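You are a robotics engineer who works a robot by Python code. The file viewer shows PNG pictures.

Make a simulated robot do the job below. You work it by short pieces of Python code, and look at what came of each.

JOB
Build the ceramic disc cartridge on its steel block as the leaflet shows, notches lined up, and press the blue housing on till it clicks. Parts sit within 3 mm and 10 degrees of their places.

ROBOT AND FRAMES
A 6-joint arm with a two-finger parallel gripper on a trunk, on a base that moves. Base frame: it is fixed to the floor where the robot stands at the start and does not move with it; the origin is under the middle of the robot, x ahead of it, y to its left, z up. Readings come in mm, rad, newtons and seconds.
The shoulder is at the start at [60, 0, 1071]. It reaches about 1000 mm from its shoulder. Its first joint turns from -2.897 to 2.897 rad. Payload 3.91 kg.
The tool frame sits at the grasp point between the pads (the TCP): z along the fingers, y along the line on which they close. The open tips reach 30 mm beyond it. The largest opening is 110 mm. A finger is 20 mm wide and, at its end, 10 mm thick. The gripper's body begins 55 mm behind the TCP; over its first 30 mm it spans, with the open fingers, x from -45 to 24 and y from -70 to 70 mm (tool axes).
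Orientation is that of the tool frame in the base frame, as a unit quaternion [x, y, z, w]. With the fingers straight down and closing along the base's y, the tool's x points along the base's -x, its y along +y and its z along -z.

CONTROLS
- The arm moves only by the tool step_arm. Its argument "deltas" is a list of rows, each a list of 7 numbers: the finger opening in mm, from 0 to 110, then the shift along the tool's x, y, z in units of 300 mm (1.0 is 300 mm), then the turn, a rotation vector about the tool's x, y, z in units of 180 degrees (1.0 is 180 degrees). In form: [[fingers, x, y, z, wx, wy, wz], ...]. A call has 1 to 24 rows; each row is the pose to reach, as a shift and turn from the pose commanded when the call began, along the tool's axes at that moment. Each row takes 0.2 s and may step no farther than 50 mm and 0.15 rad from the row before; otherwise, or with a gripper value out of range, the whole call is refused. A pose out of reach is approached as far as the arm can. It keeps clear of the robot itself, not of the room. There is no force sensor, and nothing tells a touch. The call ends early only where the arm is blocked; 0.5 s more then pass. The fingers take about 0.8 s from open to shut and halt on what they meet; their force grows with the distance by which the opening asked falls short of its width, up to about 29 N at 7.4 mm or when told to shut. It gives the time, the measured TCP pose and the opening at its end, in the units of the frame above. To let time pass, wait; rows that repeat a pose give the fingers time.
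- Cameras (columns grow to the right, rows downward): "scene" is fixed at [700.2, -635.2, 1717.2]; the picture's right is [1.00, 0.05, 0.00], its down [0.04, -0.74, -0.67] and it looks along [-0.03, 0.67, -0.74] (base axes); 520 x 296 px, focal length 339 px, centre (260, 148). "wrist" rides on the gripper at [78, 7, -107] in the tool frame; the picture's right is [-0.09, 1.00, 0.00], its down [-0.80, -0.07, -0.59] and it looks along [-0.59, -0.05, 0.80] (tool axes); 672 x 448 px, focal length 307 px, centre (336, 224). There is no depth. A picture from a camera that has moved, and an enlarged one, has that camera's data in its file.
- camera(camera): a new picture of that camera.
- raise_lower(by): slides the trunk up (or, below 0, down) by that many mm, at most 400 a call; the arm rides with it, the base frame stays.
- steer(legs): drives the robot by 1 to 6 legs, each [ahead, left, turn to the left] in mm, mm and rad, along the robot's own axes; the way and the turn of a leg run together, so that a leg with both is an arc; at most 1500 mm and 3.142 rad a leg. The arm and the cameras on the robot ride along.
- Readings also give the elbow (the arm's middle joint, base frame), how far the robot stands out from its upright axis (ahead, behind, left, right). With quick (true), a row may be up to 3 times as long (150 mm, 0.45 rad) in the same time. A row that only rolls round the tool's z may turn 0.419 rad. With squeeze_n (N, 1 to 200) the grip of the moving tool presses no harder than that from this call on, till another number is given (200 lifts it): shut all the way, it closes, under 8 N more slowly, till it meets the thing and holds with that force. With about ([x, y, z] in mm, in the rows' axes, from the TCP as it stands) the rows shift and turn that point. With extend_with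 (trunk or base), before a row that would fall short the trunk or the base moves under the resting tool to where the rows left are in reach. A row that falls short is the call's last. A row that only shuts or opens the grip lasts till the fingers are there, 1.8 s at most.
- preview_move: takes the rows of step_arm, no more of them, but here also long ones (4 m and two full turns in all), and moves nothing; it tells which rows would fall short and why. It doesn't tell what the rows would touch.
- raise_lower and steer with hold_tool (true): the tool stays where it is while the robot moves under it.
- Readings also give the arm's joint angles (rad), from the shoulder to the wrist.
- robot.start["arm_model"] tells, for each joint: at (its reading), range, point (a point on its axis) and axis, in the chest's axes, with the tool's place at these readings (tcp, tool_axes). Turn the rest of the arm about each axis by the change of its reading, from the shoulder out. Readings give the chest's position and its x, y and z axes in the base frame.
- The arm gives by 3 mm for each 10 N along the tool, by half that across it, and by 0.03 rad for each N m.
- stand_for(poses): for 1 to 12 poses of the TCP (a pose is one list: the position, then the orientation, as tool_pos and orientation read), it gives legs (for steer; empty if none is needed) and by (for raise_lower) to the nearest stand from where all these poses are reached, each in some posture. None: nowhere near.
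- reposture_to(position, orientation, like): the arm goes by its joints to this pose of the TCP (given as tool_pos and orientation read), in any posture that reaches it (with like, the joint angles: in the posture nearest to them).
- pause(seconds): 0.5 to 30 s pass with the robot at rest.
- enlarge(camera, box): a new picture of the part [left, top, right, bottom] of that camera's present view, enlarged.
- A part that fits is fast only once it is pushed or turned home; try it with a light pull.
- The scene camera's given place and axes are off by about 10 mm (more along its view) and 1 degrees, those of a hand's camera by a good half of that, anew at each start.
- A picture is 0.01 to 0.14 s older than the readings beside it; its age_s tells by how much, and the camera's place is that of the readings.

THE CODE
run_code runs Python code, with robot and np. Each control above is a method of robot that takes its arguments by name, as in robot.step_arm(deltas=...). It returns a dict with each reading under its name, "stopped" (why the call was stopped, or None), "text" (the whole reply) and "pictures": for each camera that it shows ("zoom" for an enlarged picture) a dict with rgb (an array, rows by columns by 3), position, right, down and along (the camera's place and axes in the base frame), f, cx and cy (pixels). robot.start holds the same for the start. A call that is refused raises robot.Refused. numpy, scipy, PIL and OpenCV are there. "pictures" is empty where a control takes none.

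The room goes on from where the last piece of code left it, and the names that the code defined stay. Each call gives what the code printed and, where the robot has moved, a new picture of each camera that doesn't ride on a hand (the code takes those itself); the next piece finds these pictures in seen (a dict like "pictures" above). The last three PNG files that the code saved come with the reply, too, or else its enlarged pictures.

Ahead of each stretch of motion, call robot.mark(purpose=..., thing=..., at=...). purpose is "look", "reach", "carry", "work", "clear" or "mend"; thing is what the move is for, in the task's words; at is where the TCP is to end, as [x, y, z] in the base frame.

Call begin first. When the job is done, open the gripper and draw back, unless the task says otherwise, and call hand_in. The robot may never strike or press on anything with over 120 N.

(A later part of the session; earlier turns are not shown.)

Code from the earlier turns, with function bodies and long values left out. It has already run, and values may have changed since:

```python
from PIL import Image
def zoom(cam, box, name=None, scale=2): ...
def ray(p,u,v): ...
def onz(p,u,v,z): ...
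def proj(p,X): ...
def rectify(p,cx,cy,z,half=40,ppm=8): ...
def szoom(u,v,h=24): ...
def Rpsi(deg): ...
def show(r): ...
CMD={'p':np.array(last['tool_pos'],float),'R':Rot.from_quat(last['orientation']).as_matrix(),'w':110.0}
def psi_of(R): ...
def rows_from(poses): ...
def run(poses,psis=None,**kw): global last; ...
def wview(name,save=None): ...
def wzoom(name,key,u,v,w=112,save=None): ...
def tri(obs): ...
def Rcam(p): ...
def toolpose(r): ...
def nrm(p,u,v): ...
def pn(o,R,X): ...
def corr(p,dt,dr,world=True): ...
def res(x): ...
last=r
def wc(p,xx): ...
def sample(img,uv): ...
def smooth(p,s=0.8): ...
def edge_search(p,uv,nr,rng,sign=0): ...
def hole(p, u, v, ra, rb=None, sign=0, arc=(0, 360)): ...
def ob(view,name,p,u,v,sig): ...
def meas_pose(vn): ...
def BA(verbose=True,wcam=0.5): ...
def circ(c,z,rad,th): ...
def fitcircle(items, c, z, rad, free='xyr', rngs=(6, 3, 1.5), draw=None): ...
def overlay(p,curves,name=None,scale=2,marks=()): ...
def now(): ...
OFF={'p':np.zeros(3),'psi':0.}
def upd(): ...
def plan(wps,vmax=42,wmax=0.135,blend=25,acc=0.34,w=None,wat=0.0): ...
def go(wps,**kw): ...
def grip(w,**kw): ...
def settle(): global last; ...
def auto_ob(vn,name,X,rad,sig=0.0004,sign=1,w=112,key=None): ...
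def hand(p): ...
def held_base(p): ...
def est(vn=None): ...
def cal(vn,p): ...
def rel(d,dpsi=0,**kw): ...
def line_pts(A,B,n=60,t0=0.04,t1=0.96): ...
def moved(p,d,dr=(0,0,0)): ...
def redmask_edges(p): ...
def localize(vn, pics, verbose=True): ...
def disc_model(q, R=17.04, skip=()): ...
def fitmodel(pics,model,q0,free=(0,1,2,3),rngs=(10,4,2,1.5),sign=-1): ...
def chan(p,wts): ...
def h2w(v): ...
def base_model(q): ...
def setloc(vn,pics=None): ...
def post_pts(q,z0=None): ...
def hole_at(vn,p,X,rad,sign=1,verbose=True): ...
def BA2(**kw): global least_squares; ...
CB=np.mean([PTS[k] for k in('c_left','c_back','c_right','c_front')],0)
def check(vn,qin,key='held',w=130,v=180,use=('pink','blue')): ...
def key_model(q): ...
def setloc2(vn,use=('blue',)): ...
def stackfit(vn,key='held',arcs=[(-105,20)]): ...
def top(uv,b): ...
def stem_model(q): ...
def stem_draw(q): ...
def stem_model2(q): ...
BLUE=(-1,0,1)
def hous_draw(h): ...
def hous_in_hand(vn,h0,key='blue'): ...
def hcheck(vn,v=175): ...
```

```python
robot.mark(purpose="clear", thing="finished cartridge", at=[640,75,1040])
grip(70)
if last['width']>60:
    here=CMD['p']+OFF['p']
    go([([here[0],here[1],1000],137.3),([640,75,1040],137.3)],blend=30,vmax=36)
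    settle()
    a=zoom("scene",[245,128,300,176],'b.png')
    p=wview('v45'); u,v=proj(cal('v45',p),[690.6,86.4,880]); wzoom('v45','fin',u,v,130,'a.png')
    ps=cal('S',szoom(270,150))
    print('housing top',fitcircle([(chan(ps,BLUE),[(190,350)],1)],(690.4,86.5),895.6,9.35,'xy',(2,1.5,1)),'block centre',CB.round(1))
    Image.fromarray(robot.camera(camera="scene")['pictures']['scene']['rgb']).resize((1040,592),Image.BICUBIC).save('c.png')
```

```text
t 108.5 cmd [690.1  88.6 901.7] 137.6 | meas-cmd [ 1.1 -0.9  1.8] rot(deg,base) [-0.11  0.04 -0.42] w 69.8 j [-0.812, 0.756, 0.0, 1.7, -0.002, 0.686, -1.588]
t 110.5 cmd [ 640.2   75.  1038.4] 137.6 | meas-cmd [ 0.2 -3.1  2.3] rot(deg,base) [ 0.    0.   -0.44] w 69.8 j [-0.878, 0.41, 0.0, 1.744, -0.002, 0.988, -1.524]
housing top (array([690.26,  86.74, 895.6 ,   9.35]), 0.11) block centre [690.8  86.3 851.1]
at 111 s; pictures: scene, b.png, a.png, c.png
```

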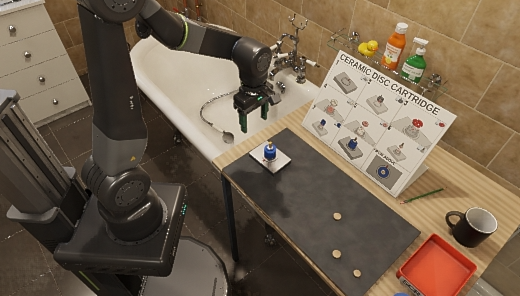

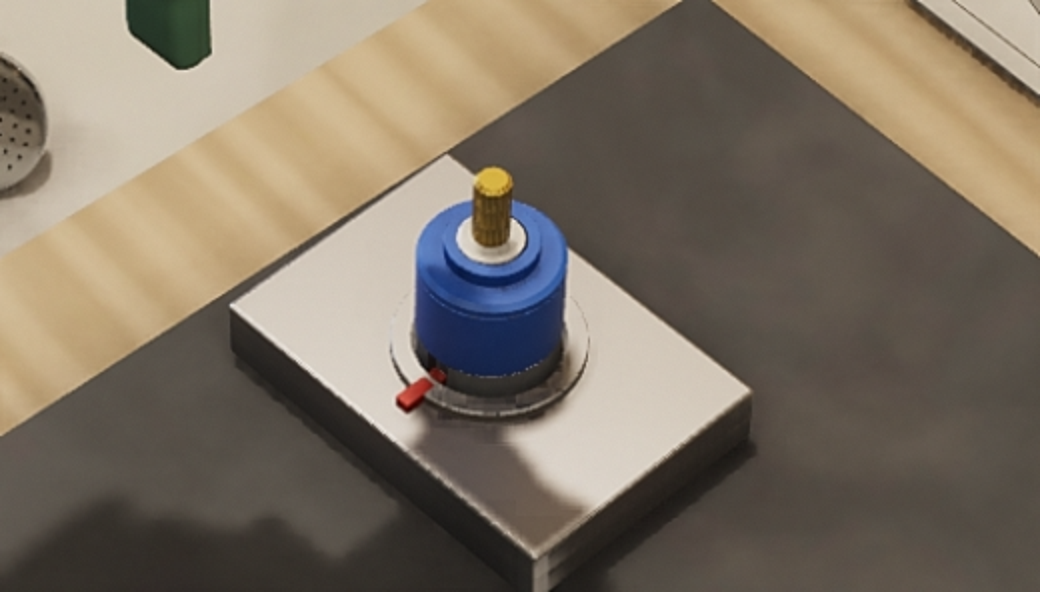

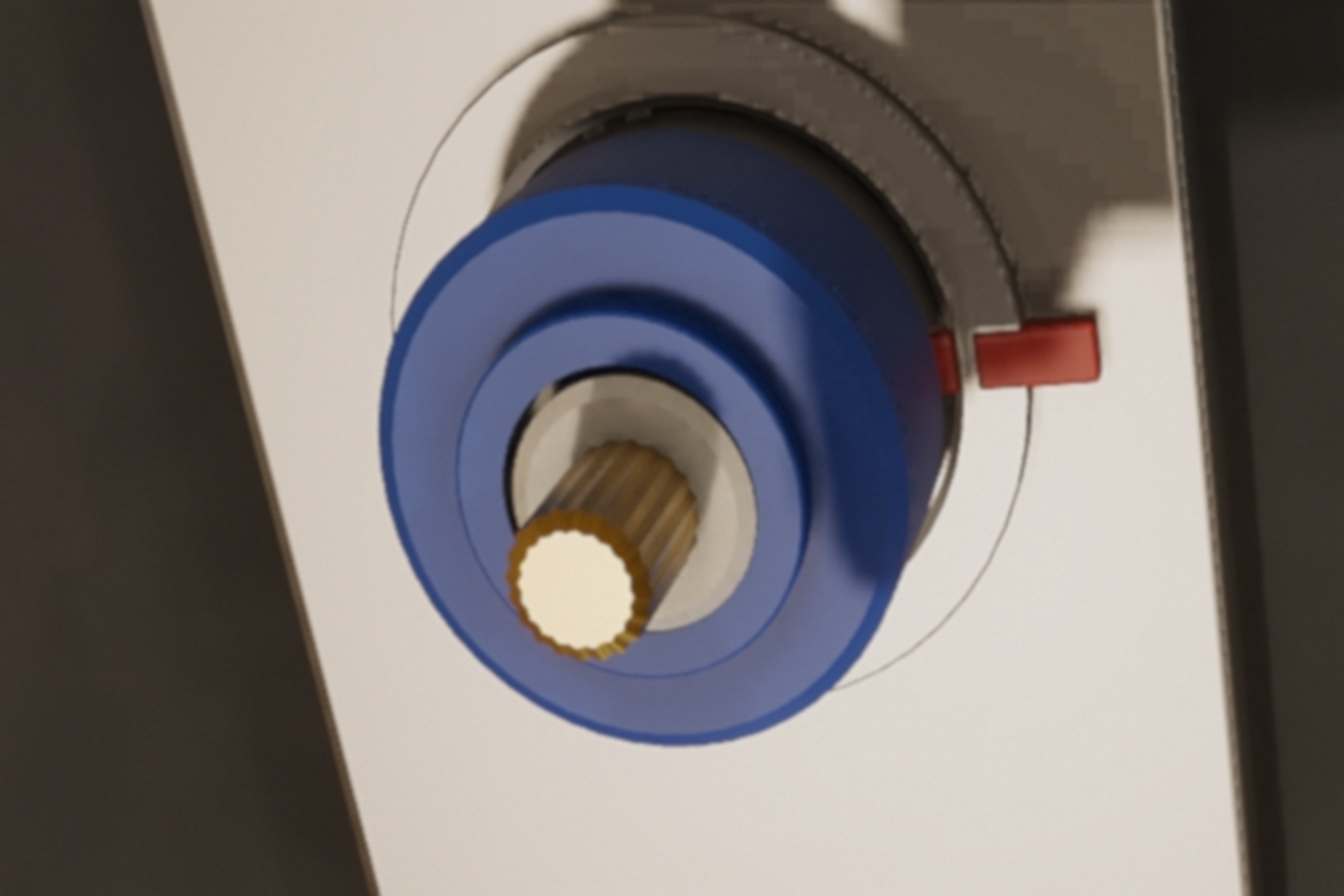

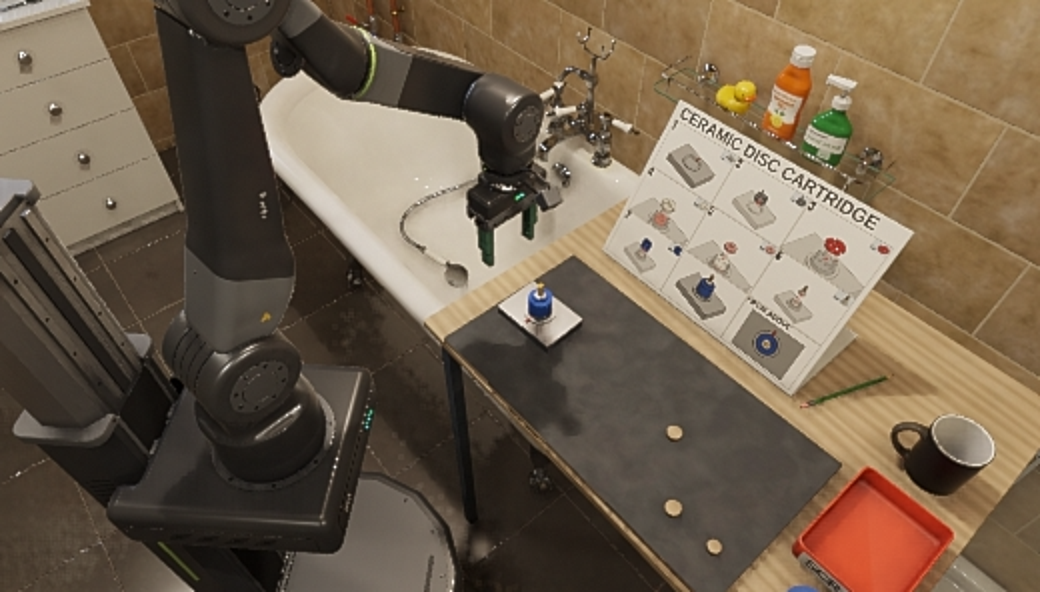

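Request:
hand_in()

```text
Handed in.
```

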